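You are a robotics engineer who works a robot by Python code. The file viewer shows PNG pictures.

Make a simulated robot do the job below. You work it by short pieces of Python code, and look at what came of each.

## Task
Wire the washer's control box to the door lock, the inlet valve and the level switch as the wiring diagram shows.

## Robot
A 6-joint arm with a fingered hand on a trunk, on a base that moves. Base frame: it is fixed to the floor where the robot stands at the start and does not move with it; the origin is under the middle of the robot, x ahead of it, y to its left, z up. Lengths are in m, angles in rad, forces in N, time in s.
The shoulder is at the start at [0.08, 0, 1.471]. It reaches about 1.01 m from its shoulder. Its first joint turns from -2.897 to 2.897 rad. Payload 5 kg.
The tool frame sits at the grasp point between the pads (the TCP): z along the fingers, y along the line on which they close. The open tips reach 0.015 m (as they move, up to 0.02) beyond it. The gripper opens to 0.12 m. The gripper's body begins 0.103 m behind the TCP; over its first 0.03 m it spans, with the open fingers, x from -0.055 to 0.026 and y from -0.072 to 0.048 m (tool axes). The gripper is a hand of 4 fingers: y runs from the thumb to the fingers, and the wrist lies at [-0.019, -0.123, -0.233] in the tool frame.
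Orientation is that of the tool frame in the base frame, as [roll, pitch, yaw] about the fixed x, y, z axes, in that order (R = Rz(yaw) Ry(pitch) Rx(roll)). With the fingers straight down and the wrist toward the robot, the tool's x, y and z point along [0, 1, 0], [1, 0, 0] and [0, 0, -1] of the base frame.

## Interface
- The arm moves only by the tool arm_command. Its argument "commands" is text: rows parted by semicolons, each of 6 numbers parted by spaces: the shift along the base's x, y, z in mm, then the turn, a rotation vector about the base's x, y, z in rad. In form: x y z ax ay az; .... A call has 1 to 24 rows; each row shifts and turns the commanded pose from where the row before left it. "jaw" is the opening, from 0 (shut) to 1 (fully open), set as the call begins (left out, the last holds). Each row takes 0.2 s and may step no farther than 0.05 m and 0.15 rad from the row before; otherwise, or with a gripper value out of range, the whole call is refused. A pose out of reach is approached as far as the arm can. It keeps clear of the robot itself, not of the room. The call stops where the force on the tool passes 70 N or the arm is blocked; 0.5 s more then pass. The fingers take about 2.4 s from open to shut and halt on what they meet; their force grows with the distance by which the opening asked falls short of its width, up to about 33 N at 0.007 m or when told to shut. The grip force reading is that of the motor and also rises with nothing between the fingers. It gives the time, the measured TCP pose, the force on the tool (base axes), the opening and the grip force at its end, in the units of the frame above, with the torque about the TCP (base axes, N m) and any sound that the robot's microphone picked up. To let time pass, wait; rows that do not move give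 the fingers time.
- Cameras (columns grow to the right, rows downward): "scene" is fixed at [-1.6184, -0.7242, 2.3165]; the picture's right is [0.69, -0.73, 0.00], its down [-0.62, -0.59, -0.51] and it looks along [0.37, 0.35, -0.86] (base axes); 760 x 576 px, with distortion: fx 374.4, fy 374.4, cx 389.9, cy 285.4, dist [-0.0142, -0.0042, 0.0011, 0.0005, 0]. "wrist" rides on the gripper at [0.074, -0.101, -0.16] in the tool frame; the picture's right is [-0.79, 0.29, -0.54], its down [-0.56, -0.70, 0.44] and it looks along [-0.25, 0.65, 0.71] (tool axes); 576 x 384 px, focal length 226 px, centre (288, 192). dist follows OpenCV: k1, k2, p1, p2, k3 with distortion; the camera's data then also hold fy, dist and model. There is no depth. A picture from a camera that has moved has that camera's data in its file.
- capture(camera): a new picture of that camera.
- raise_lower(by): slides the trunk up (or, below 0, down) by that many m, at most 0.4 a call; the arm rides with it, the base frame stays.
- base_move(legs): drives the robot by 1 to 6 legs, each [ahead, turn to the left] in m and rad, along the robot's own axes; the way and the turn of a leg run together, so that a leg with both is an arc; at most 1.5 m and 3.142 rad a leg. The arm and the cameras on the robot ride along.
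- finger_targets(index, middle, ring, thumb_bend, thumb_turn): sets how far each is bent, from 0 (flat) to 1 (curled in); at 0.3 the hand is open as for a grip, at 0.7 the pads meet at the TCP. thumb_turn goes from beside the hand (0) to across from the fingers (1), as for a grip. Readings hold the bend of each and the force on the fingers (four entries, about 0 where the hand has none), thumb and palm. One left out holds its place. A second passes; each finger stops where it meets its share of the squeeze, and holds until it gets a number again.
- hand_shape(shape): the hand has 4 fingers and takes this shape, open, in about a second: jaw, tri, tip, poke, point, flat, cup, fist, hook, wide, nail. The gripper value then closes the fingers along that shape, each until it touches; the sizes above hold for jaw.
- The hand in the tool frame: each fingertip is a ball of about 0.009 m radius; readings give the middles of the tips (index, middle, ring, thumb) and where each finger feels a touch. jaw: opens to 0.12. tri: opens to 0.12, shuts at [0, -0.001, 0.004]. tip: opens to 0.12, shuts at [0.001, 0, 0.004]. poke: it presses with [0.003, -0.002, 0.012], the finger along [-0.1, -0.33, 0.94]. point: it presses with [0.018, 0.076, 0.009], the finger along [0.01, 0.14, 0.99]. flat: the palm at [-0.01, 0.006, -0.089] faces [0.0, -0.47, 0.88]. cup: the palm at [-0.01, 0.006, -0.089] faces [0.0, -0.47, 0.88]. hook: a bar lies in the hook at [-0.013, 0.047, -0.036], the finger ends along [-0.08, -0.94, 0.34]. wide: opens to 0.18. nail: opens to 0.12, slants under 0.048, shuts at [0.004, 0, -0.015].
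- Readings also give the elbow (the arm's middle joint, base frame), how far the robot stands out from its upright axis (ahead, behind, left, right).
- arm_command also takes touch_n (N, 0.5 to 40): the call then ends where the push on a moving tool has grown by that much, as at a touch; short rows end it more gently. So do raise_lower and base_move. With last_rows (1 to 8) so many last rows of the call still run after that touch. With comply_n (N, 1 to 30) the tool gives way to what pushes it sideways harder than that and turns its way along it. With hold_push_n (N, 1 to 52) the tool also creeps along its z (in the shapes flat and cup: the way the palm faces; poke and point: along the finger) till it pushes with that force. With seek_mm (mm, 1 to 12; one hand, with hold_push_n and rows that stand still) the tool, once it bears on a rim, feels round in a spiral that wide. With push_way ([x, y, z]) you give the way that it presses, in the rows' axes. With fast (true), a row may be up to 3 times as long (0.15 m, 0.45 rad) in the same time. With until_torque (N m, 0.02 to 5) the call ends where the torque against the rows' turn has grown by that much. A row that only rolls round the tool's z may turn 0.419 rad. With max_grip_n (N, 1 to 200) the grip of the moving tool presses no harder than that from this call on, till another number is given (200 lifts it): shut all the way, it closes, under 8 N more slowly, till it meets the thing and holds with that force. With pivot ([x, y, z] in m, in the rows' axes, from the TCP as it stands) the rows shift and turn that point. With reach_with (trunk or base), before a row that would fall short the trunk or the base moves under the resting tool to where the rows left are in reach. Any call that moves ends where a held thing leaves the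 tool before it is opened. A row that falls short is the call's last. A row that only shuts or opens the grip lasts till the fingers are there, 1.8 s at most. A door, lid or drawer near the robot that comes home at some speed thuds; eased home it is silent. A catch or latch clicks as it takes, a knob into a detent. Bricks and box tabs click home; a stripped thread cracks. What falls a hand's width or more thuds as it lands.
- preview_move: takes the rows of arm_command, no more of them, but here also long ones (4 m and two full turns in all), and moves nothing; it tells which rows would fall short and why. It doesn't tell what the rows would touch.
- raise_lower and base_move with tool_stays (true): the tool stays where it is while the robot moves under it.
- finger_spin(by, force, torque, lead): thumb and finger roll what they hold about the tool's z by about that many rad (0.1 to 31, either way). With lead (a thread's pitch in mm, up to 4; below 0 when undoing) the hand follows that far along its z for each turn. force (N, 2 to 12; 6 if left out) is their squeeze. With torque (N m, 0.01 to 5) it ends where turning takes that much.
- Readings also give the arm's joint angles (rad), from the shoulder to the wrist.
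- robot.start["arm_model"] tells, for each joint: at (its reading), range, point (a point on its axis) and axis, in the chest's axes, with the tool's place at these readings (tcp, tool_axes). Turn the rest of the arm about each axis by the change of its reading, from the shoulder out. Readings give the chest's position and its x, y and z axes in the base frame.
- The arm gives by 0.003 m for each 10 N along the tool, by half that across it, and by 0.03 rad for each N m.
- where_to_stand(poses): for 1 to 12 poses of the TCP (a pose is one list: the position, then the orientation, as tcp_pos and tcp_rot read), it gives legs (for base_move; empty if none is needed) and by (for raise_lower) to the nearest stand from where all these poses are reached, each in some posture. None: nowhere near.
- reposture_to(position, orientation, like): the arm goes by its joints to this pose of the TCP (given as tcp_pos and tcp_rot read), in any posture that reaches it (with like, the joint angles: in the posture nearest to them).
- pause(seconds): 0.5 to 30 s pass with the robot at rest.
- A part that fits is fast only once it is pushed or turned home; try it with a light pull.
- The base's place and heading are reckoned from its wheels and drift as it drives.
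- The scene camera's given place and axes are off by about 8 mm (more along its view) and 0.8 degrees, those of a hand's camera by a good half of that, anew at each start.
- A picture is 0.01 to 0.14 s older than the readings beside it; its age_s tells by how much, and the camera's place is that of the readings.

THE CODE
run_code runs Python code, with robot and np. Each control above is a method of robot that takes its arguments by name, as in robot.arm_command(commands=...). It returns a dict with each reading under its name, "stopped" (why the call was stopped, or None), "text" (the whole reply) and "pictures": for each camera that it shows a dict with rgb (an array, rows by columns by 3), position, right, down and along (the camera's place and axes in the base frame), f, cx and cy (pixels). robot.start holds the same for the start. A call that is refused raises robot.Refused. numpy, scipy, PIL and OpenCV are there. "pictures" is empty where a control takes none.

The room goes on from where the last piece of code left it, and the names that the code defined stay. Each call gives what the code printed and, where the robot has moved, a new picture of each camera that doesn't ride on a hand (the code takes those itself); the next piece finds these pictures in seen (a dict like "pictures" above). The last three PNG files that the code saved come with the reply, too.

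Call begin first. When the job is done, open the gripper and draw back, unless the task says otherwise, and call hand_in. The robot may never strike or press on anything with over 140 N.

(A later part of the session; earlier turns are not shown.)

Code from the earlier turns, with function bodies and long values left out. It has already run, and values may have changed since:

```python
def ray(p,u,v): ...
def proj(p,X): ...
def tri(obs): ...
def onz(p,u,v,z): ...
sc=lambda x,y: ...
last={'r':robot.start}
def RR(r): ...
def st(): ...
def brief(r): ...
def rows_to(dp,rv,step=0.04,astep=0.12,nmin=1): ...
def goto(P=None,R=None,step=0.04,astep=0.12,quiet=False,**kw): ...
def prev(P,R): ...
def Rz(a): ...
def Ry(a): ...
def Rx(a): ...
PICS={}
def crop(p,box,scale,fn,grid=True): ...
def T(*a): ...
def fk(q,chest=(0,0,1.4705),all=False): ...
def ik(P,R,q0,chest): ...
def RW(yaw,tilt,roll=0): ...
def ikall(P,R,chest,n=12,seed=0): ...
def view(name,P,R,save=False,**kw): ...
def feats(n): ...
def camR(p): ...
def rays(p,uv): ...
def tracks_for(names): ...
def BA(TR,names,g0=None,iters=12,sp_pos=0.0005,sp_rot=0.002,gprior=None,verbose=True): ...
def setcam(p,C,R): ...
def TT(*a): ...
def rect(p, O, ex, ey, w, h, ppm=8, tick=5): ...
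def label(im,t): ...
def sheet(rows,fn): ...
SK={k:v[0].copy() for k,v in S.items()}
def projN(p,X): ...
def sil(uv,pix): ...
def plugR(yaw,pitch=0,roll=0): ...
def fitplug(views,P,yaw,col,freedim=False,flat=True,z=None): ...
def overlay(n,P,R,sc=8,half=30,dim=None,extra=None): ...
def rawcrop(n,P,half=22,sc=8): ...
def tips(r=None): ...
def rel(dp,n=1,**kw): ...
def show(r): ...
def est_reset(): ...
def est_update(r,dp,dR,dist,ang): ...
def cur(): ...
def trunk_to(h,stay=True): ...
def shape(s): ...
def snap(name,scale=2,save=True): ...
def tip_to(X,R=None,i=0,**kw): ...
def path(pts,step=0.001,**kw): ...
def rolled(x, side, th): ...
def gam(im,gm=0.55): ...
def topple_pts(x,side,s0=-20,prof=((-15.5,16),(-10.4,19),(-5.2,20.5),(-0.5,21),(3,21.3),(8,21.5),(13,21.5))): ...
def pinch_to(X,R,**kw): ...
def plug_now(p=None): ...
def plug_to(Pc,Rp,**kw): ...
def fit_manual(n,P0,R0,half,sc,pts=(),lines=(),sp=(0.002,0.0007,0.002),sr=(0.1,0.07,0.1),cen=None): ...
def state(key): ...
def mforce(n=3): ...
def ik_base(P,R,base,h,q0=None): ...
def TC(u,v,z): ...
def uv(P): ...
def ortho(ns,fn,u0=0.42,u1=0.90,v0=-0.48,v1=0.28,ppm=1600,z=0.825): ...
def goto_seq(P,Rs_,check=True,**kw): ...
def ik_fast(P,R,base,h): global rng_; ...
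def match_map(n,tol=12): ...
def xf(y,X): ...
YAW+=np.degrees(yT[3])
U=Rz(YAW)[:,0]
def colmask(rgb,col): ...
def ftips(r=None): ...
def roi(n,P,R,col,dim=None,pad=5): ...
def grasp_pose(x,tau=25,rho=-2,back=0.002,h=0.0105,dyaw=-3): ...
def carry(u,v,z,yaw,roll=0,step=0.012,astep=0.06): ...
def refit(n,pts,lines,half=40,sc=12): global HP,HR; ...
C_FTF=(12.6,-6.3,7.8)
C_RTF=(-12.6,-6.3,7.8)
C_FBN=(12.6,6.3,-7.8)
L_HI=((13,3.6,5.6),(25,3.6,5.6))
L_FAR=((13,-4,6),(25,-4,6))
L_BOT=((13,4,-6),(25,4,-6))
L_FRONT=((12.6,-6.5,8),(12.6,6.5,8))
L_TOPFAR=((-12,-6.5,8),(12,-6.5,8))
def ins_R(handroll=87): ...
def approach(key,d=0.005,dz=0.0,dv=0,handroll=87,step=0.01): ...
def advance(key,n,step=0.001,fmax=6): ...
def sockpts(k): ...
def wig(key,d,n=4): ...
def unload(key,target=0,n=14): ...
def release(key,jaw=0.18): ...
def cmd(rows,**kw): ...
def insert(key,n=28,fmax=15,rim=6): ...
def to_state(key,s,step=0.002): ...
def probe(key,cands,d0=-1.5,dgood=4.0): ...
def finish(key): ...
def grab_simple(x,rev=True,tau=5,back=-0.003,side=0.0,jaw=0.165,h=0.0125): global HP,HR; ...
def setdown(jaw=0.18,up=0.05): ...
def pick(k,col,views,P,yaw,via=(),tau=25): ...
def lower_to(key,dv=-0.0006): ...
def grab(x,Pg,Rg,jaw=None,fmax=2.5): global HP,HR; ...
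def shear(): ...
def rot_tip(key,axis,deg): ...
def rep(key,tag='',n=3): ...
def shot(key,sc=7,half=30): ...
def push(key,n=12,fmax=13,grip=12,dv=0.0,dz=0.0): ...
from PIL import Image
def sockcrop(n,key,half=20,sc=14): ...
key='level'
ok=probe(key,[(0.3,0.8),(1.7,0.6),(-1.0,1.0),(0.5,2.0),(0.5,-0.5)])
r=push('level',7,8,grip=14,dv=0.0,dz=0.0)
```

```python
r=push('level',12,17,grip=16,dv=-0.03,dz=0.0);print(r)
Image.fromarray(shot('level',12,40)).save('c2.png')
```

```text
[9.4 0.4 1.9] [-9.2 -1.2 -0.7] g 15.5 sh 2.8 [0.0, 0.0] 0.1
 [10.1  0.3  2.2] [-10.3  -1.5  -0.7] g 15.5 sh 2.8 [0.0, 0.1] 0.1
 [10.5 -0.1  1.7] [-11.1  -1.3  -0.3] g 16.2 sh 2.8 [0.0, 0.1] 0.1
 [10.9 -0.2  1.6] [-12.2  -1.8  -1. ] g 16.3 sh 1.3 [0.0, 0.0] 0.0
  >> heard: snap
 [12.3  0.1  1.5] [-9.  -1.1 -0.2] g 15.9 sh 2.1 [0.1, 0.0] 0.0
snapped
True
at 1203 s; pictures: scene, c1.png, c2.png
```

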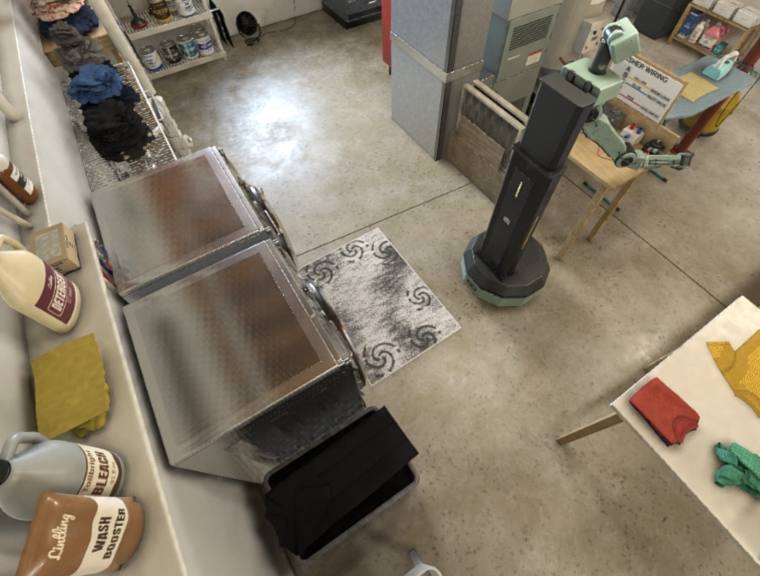

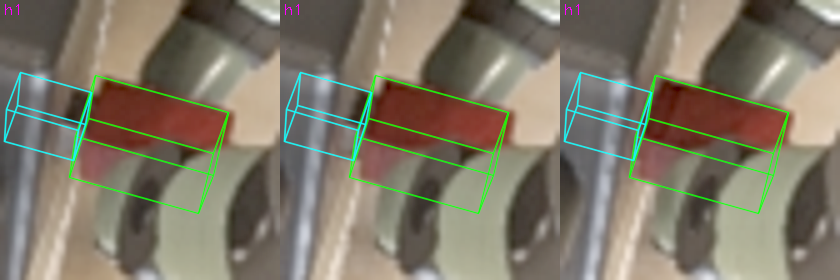

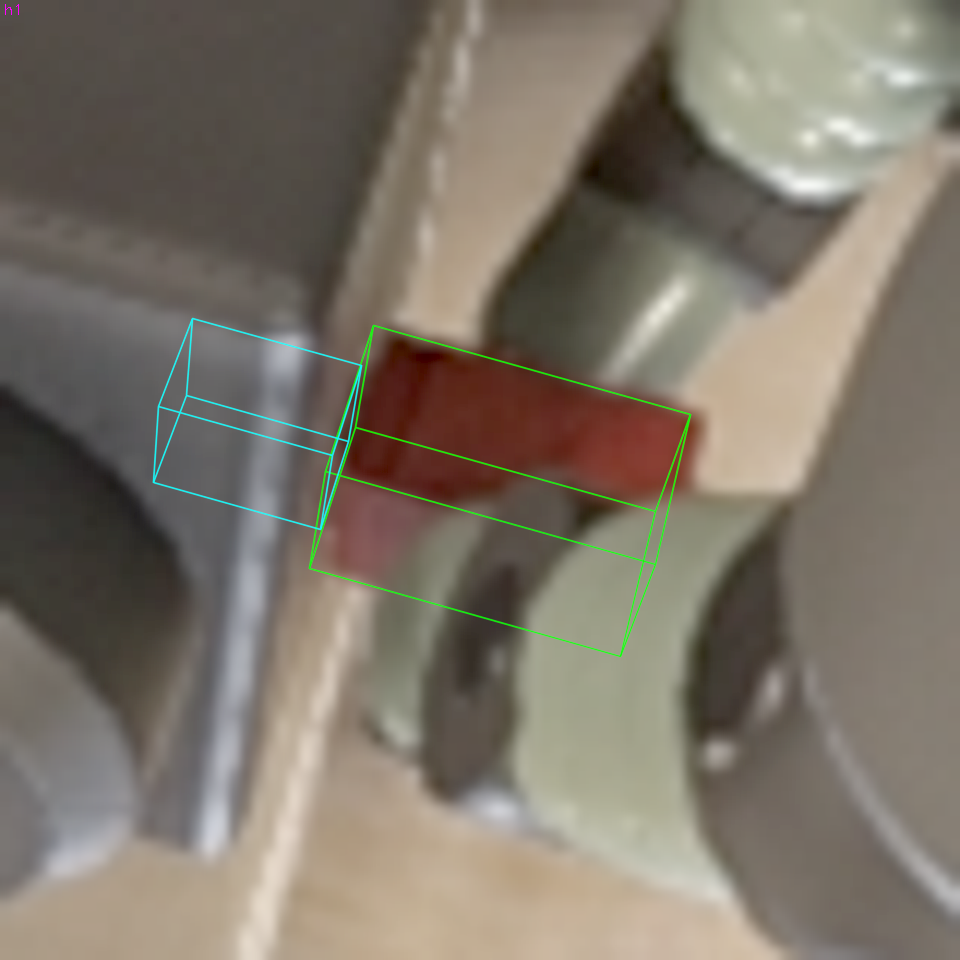

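```python
finish('level')
Image.fromarray(gam(PICS['rel']['rgb'],0.8)).resize((1152,768),Image.BICUBIC).save('c1.png')
print(last['r']['joint angles'],uv(cur()[0]))
r=robot.raise_lower(by=0.08);last['r']=r;est_reset();st();snap('o1',save=False)
Image.fromarray(PICS['o1']['rgb']).resize((1152,768),Image.BICUBIC).save('c2.png')
```

```text
(0.8, 0, 0) [13.5  0.1  1.7] [-9.5 -1.2 -0.3] [14.5, 0.0, 0.1, 0.1, 13.7, 0.0]
(0.8, 0, 0) [14.4  0.2  1.6] [-10.2  -1.    0.2] [13.9, 0.0, 0.0, 0.1, 14.1, 0.1]
(0.8, 0, 0) [15.2  0.1  1.3] [-10.9  -0.9  -0.5] [14.4, 0.0, 0.0, 0.0, 13.8, 0.0]
(0.8, 0, 0) [15.7  0.1  1.2] [-12.8  -0.3  -0.8] [14.3, 0.1, 0.0, 0.1, 13.4, 0.1]
[15.7  0.1  1.1] [-12.8   0.1  -0.6] 15.8
[14.7  0.1  0.9] [-11.8  -0.5   1. ] 15.8
[13.9  0.   1.1] [-8.7 -0.2 -0.4] 15.8
[13.4  0.2  1.1] [-5.5  0.4 -1.3] 15.9
[12.7 -0.1  0.9] [-3.   0.8 -0.6] 16.2
[12.   0.1  0.9] [ 0.1 -0.4  0. ] 16.1
[11.4  0.1  1.1] [ 2.6  0.3 -0.1] 15.8
[11.6  0.2  1.2] [3.1 0.3 0.2] 16.0
[12.9  0.2  1.3] [ 0.5 -0.4 -0.1] 6.6
[13.   0.1  1.2] [ 0.5 -0.2 -0.4] 6.9
[13.7  0.1  1.4] [-1.4  0.3 -0.1] 7.2
[13.7  0.1  1.5] [-1.6  0.   0. ] 7.4
[13.4  0.2  1.6] [ 0.8 -0.5  0. ] 7.0
open [-0.  -0.  -0.2] [0.1, 0.0, 0.1, 0.0, 0.0, 0.0] 0.0201
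[0.5 0.2 0.3] [0.0, 0.0, 0.1, 0.0, 0.0, 0.0]
[ 0.   0.3 -0. ] [0.0, 0.0, 0.0, 0.2, 0.1, 0.0]
[ 0.1  0.4 -0.2] [0.1, 0.0, 0.1, 0.0, 0.1, 0.1]
[-0.2 -0.2 -0.1] [0.0, 0.0, 0.0, 0.0, 0.1, 0.1]
[0.592, 0.707, 0.0, 1.147, 0.935, -1.916, 1.747] [ 0.7704 -0.4285  0.9532]
at 1234 s; pictures: scene, c1.png, c2.png
```

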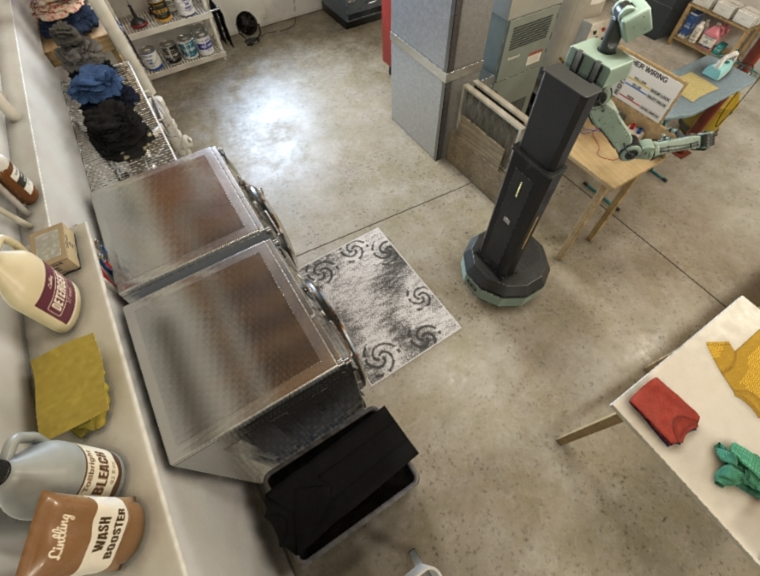

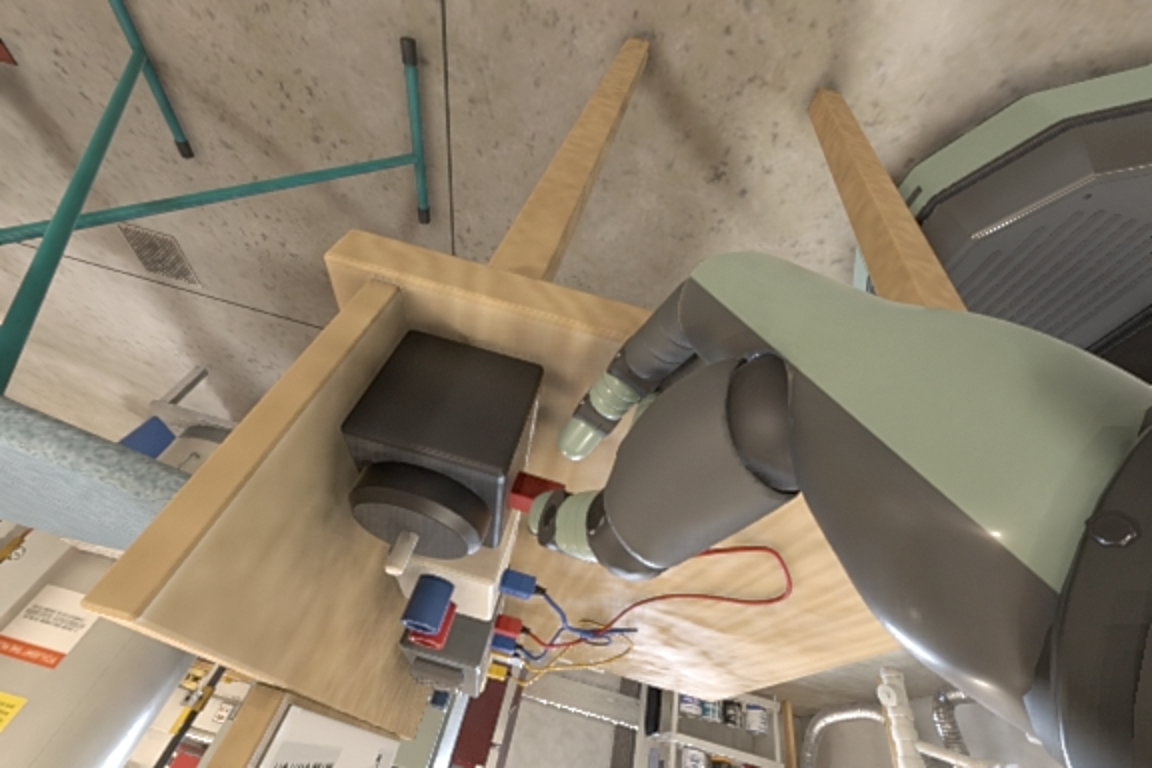

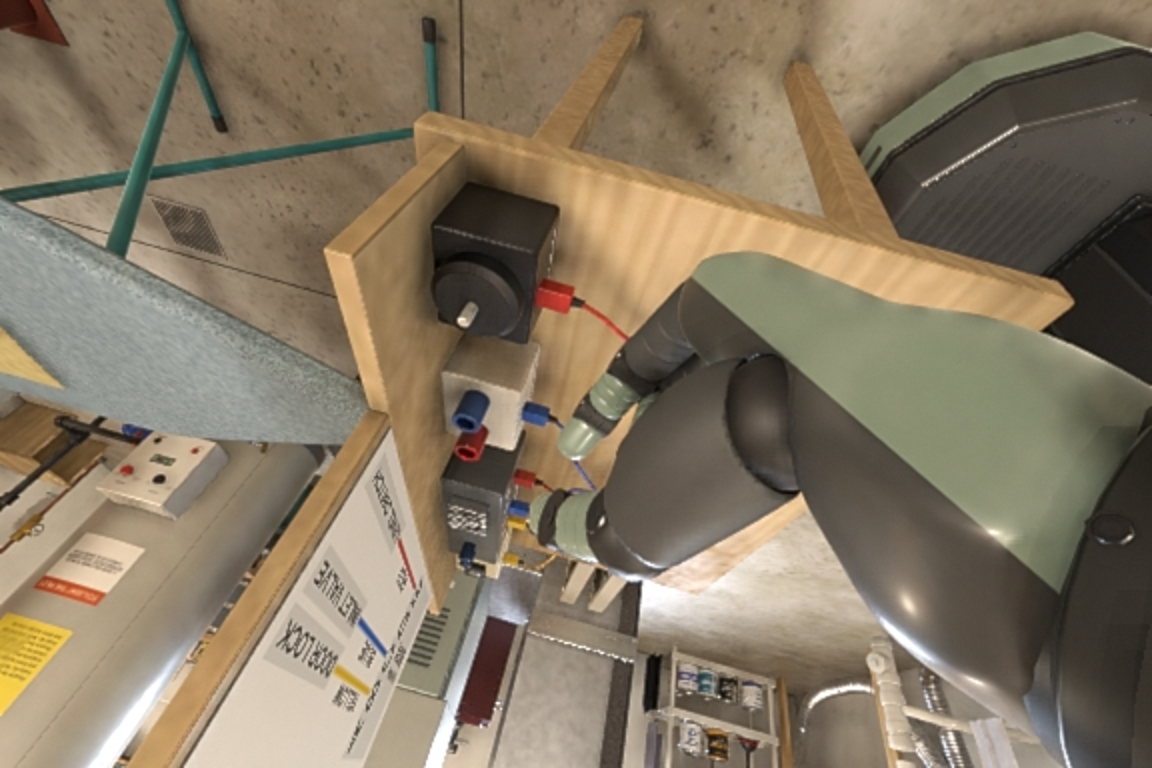

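```python
trunk_to(1.50)
goto_seq(TC(0.70,-0.36,1.02),[RW(YAW,25,40),RW(YAW,20,0)]);st();snap('f0',save=False)
goto_seq(TC(0.62,-0.25,1.0),[RW(20,12),RW(55,8,0)]);st();snap('f1',save=False)
view('f2',TC(0.60,-0.05,1.0),RW(55,8))
view('f3',TC(0.62,-0.40,1.0),RW(45,8))
ortho(['f1','f2','f3'],'c1.png')
Image.fromarray(PICS['f2']['rgb']).resize((1152,768),Image.BICUBIC).save('c2.png')
Image.fromarray(PICS['f3']['rgb']).resize((1152,768),Image.BICUBIC).save('c3.png')
```

```text
chest [0.0021, -0.2749, 1.5003] None
t 1239.8 pos [ 0.5979 -0.5097  1.0203] rot [ 3.137 -0.349 -0.234] F [0.7, -0.3, 0.8] gap 0.0201 g 0.0 stop None
   q [-0.09  0.25  0.    1.79 -0.68 -1.7   1.56] elbow [0.2156, -0.3145, 1.1142]
t 1243.4 pos [ 0.547  -0.3853  0.999 ] rot [-3.137 -0.142  0.963] F [-0.5, -1.3, 0.5] gap 0.0201 g 0.1 stop None
   q [-0.06 -0.02  0.    2.12 -0.14 -1.45  0.44] elbow [0.1084, -0.2976, 1.0915]
f2 [ 0.5725 -0.1855  1.0005] [-0.61  0.08  0.    2.   -0.45 -1.58  0.9 ] 1.5
f3 [ 0.5121 -0.5303  0.9995] [ 0.3   0.02  0.    2.07 -0.04 -1.43  0.29] 1.4992
at 1249 s; pictures: scene, c1.png, c2.png, c3.png
```

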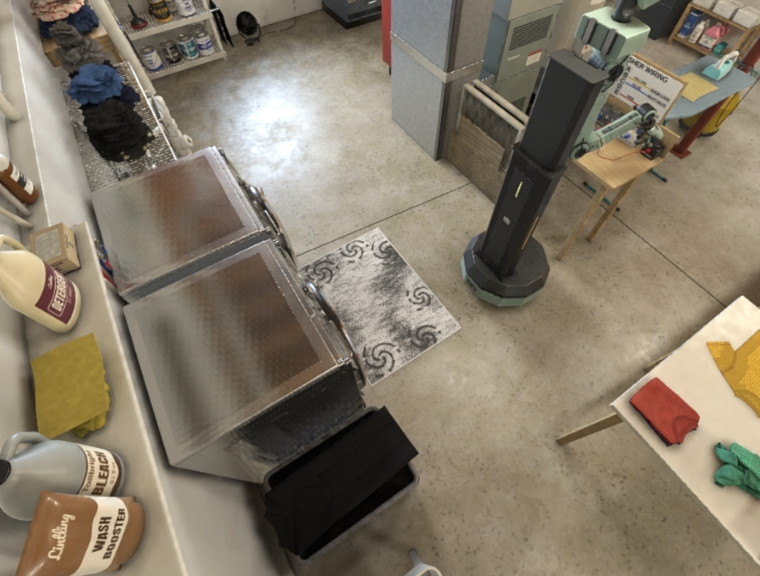

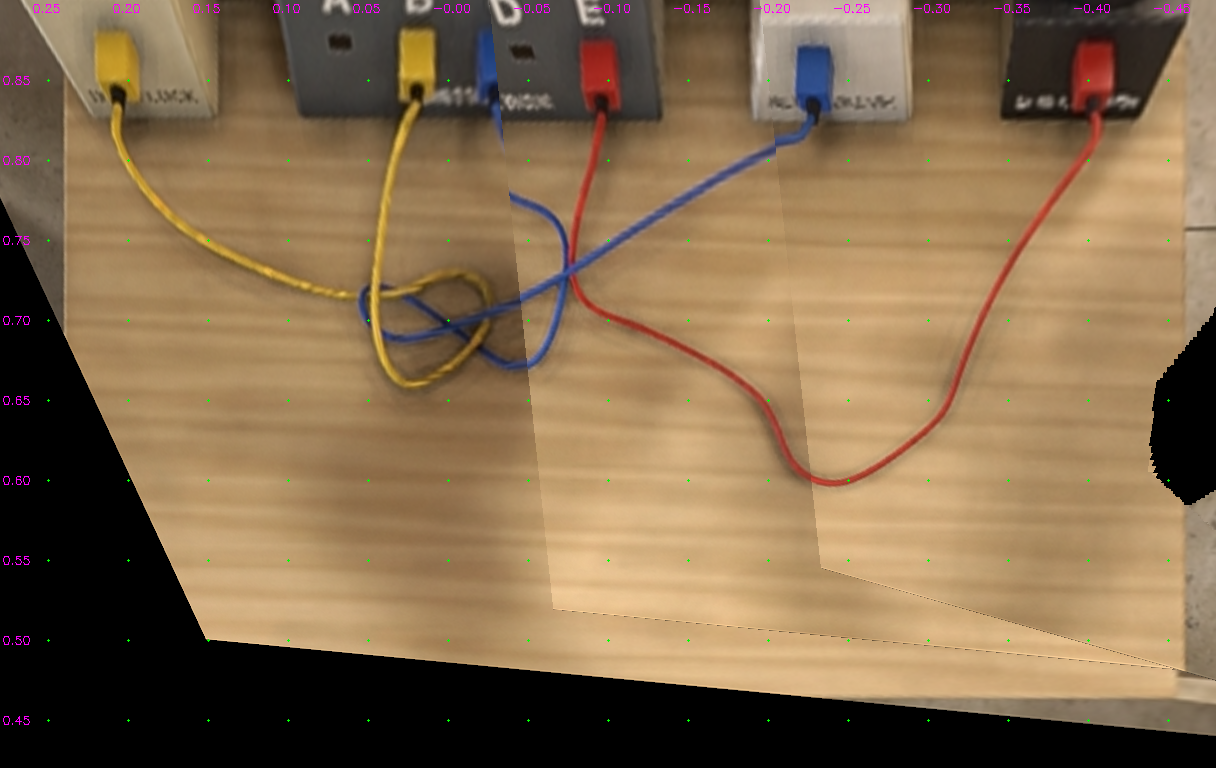

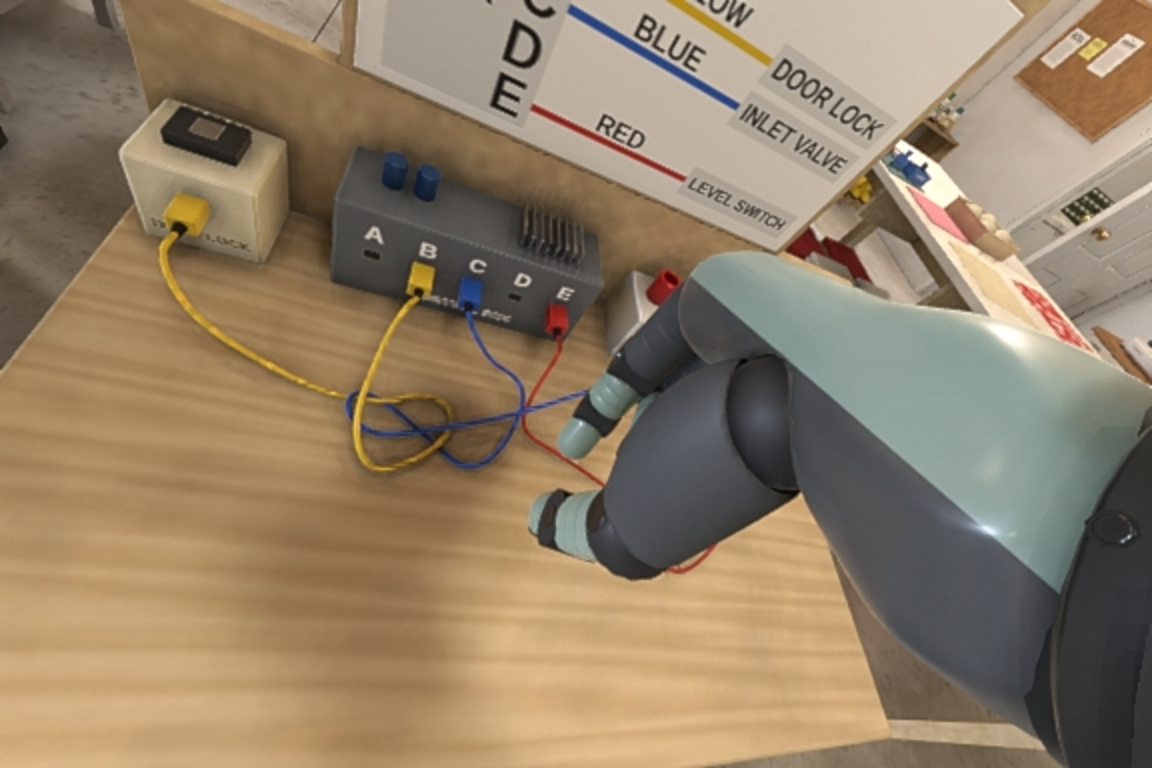

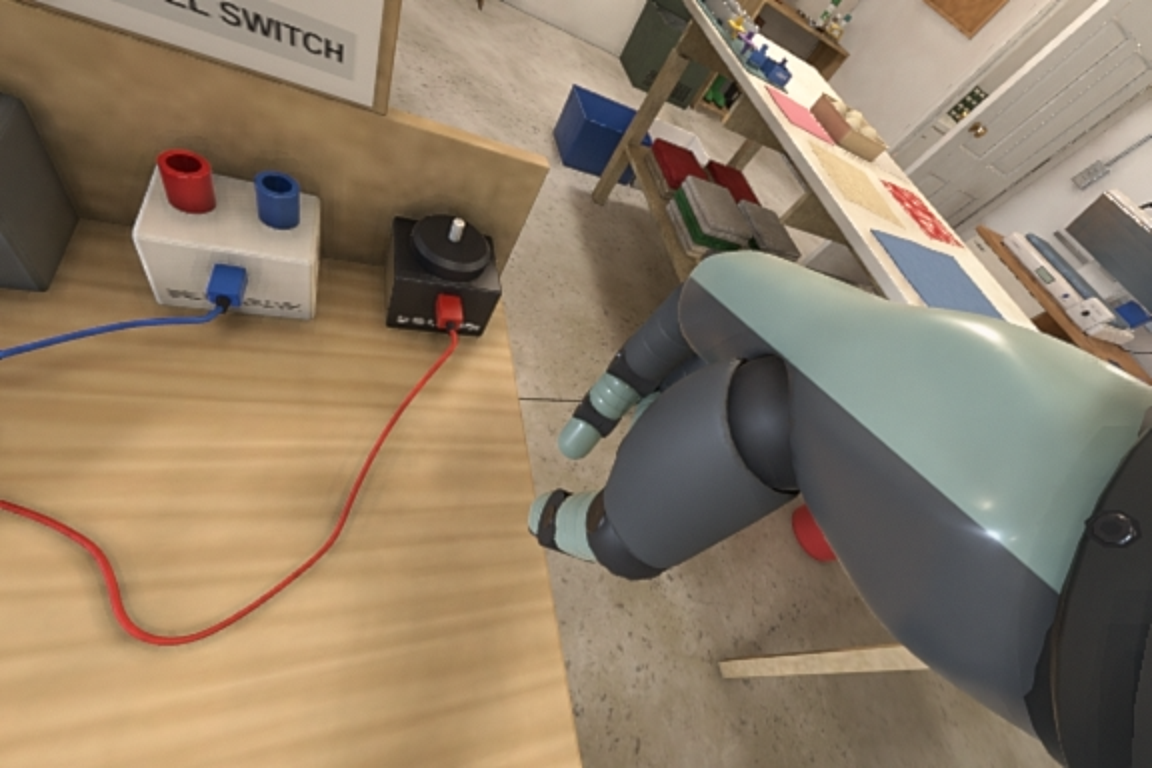

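```python
goto_seq(TC(0.72,-0.38,0.97),[RW(15,15),RW(YAW,22,0)]);st();snap('k3',save=False)
view('k2',TC(0.74,-0.16,0.96),RW(YAW+10,20))
view('k1',TC(0.73,0.04,0.96),RW(YAW+25,15))
ims=[]
for k,n in [('lock','k1'),('B','k1'),('C','k2'),('E','k2'),('valve','k3'),('level','k3')]:
    if n in PICS: ims.append(gam(overlay(n,SK[k]-U*0.0126,plugR(YAW,0,90),7,30),0.7))
sheet([ims[:3],ims[3:]],'c1.png')
Image.fromarray(PICS['k2']['rgb']).resize((1152,768),Image.BICUBIC).save('c2.png')
```

```text
t 1251.8 pos [ 0.6144 -0.535   0.9692] rot [-3.139 -0.39  -0.235] F [0.6, 0.4, 0.9] gap 0.0201 g 0.2 stop None
   q [-0.04  0.24  0.    1.64 -0.65 -1.52  1.64] elbow [0.2102, -0.3228, 1.1169]
k2 [ 0.6851 -0.3243  0.9611] [-0.44  0.37  0.    1.43 -0.71 -1.62  1.83] 1.501
k1 [ 0.7192 -0.1263  0.9604] [-0.72  0.59  0.    1.08 -0.69 -1.61  1.87] 1.501
at 1257 s; pictures: scene, c1.png, c2.png
```

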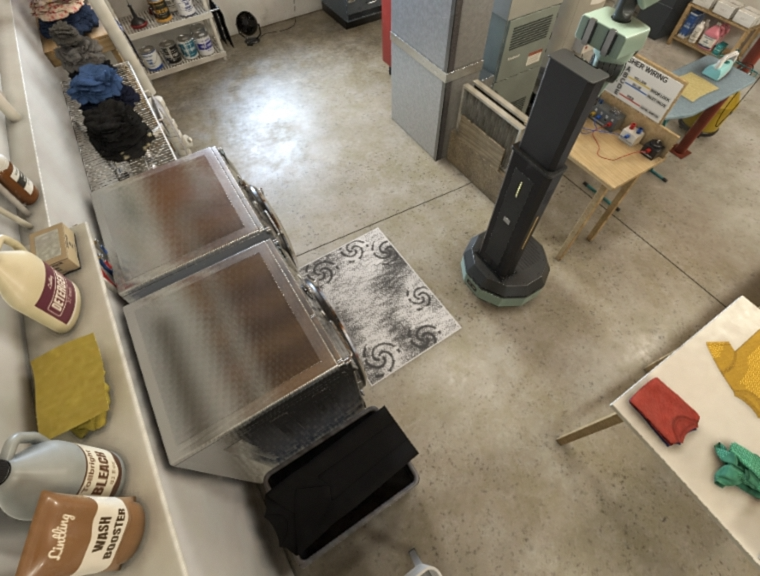

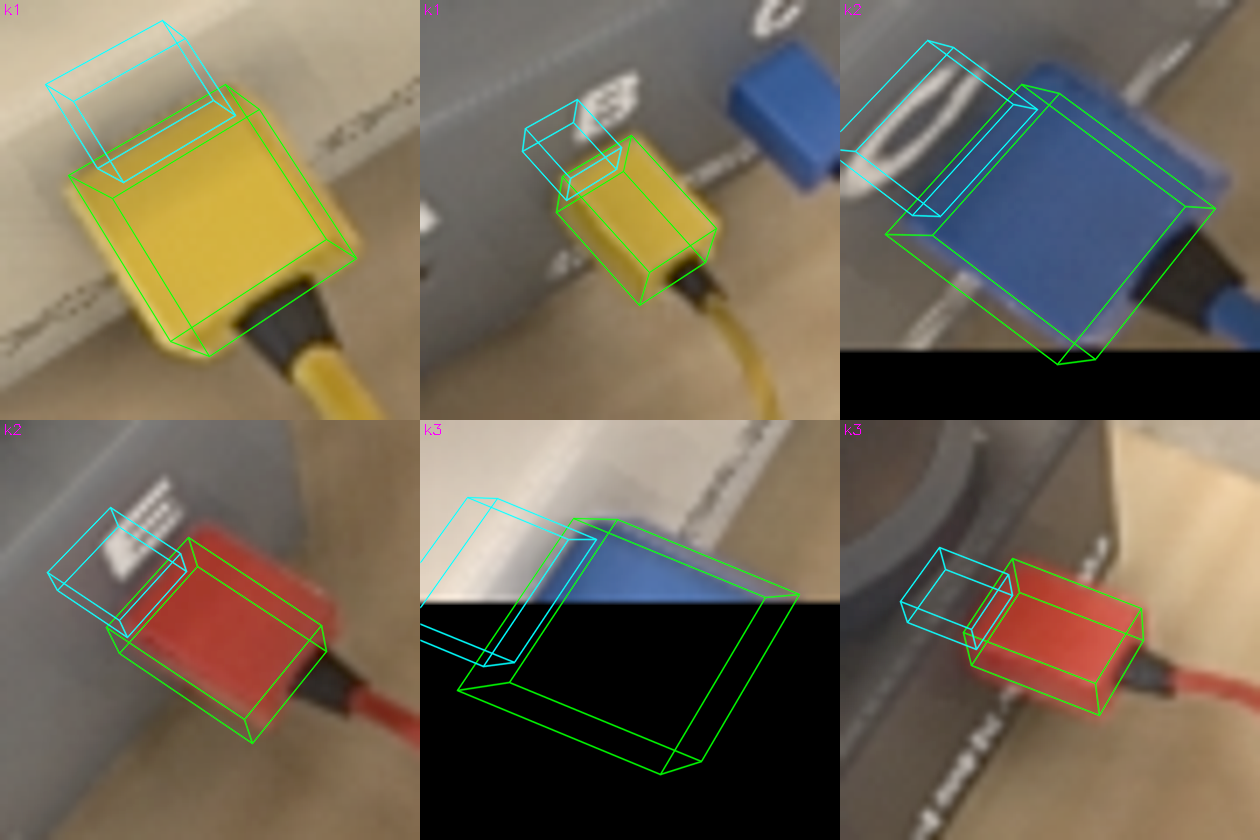

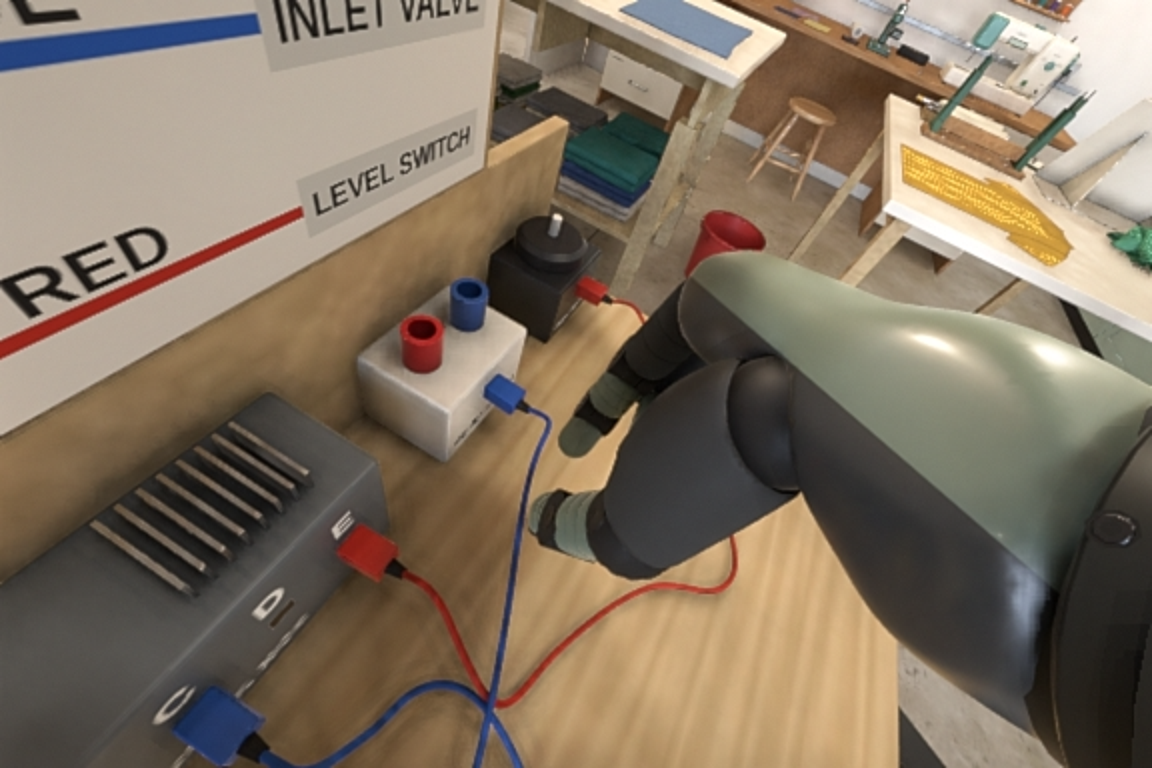

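```python
goto_seq(TC(0.62,-0.10,1.02),[RW(45,10)])
r=robot.raise_lower(by=0.04);last['r']=r;est_reset()
goto_seq(TC(0.54,-0.22,1.10),[RW(55,8)])
r=cmd(['0 0 0 0 0 0']*6,jaw=1.0,max_grip_n=200);r=robot.pause(seconds=2);last['r']=r;print(r['text'])
snap('fin',save=False);Image.fromarray(PICS['fin']['rgb']).resize((1152,768),Image.BICUBIC).save('c1.png')
```

```text
t 1258.8 pos [ 0.5808 -0.2386  1.0192] rot [ 3.14  -0.174  0.793] F [0.2, -0.9, 0.4] gap 0.0207 g 0.0 stop None
   q [-0.51  0.09  0.    2.04 -0.47 -1.63  0.95] elbow [0.1517, -0.2752, 1.0937]
t 1261.5 pos [ 0.4731 -0.3366  1.1009] rot [-3.141 -0.141  0.96 ] F [-0.1, -0.7, 0.0] gap 0.0207 g 0.0 stop None
   q [-0.2  -0.14  0.    2.44 -0.23 -1.67  0.51] elbow [0.0625, -0.2952, 1.1313]
time: 1270.2
tcp_pos: [0.4729, -0.3368, 1.101]
tcp_rot: [-3.141, -0.139, 0.96]
force: [-1.0, 0.4, 1.1]
mean force: [0.08, -0.27, -0.08]
ft_torque: [-0.02, 0.01, -0.03]
finger_gap: 0.108
grasp_force: 0.1
shape: tip
bend: [0.31, 0.93, 0.95, 0.34, 0.97]
finger forces: [0.1, 0.0, 0.0, 0.0, 0.0, 0.0]
fingertips: [[-0.0004, 0.0677, 0.0031], [-0.0112, -0.004, -0.0548], [-0.0326, -0.0084, -0.0653], [0.0001, -0.0702, 0.0015]]
joint angles: [-0.197, -0.134, 0.0, 2.435, -0.23, -1.674, 0.51]
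elbow: [0.0645, -0.2976, 1.1323]
trunk travel left (down, up): [-0.82, 0.02]
robot x, y, heading: [-0.0012, -0.2762, -0.246]
stands out: [0.549, 0.296, 0.338, 0.338]
chest position: [0.0014, -0.2754, 1.5376]
chest axes: [[0.9698, -0.244, 0.0], [0.244, 0.9698, 0.0], [0.0, 0.0, 1.0]]
at 1271 s; pictures: scene, c1.png
```

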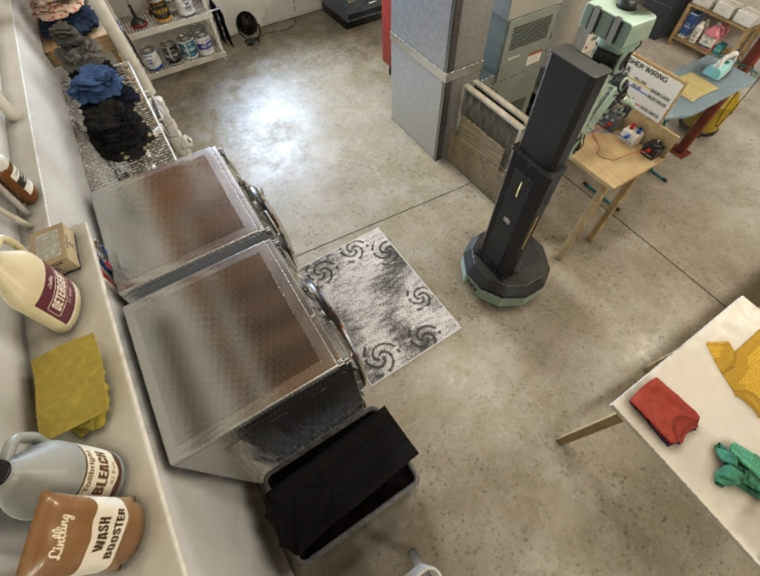

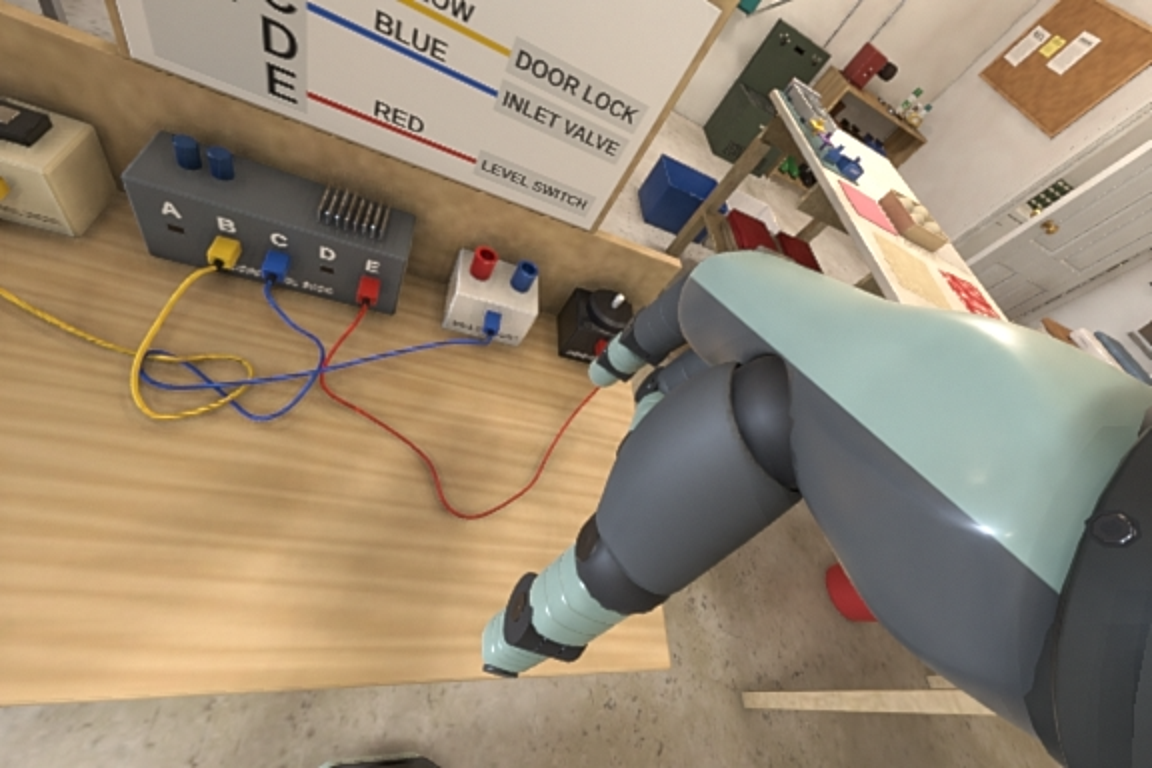

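Request:
hand_in()

```text
Handed in.
```

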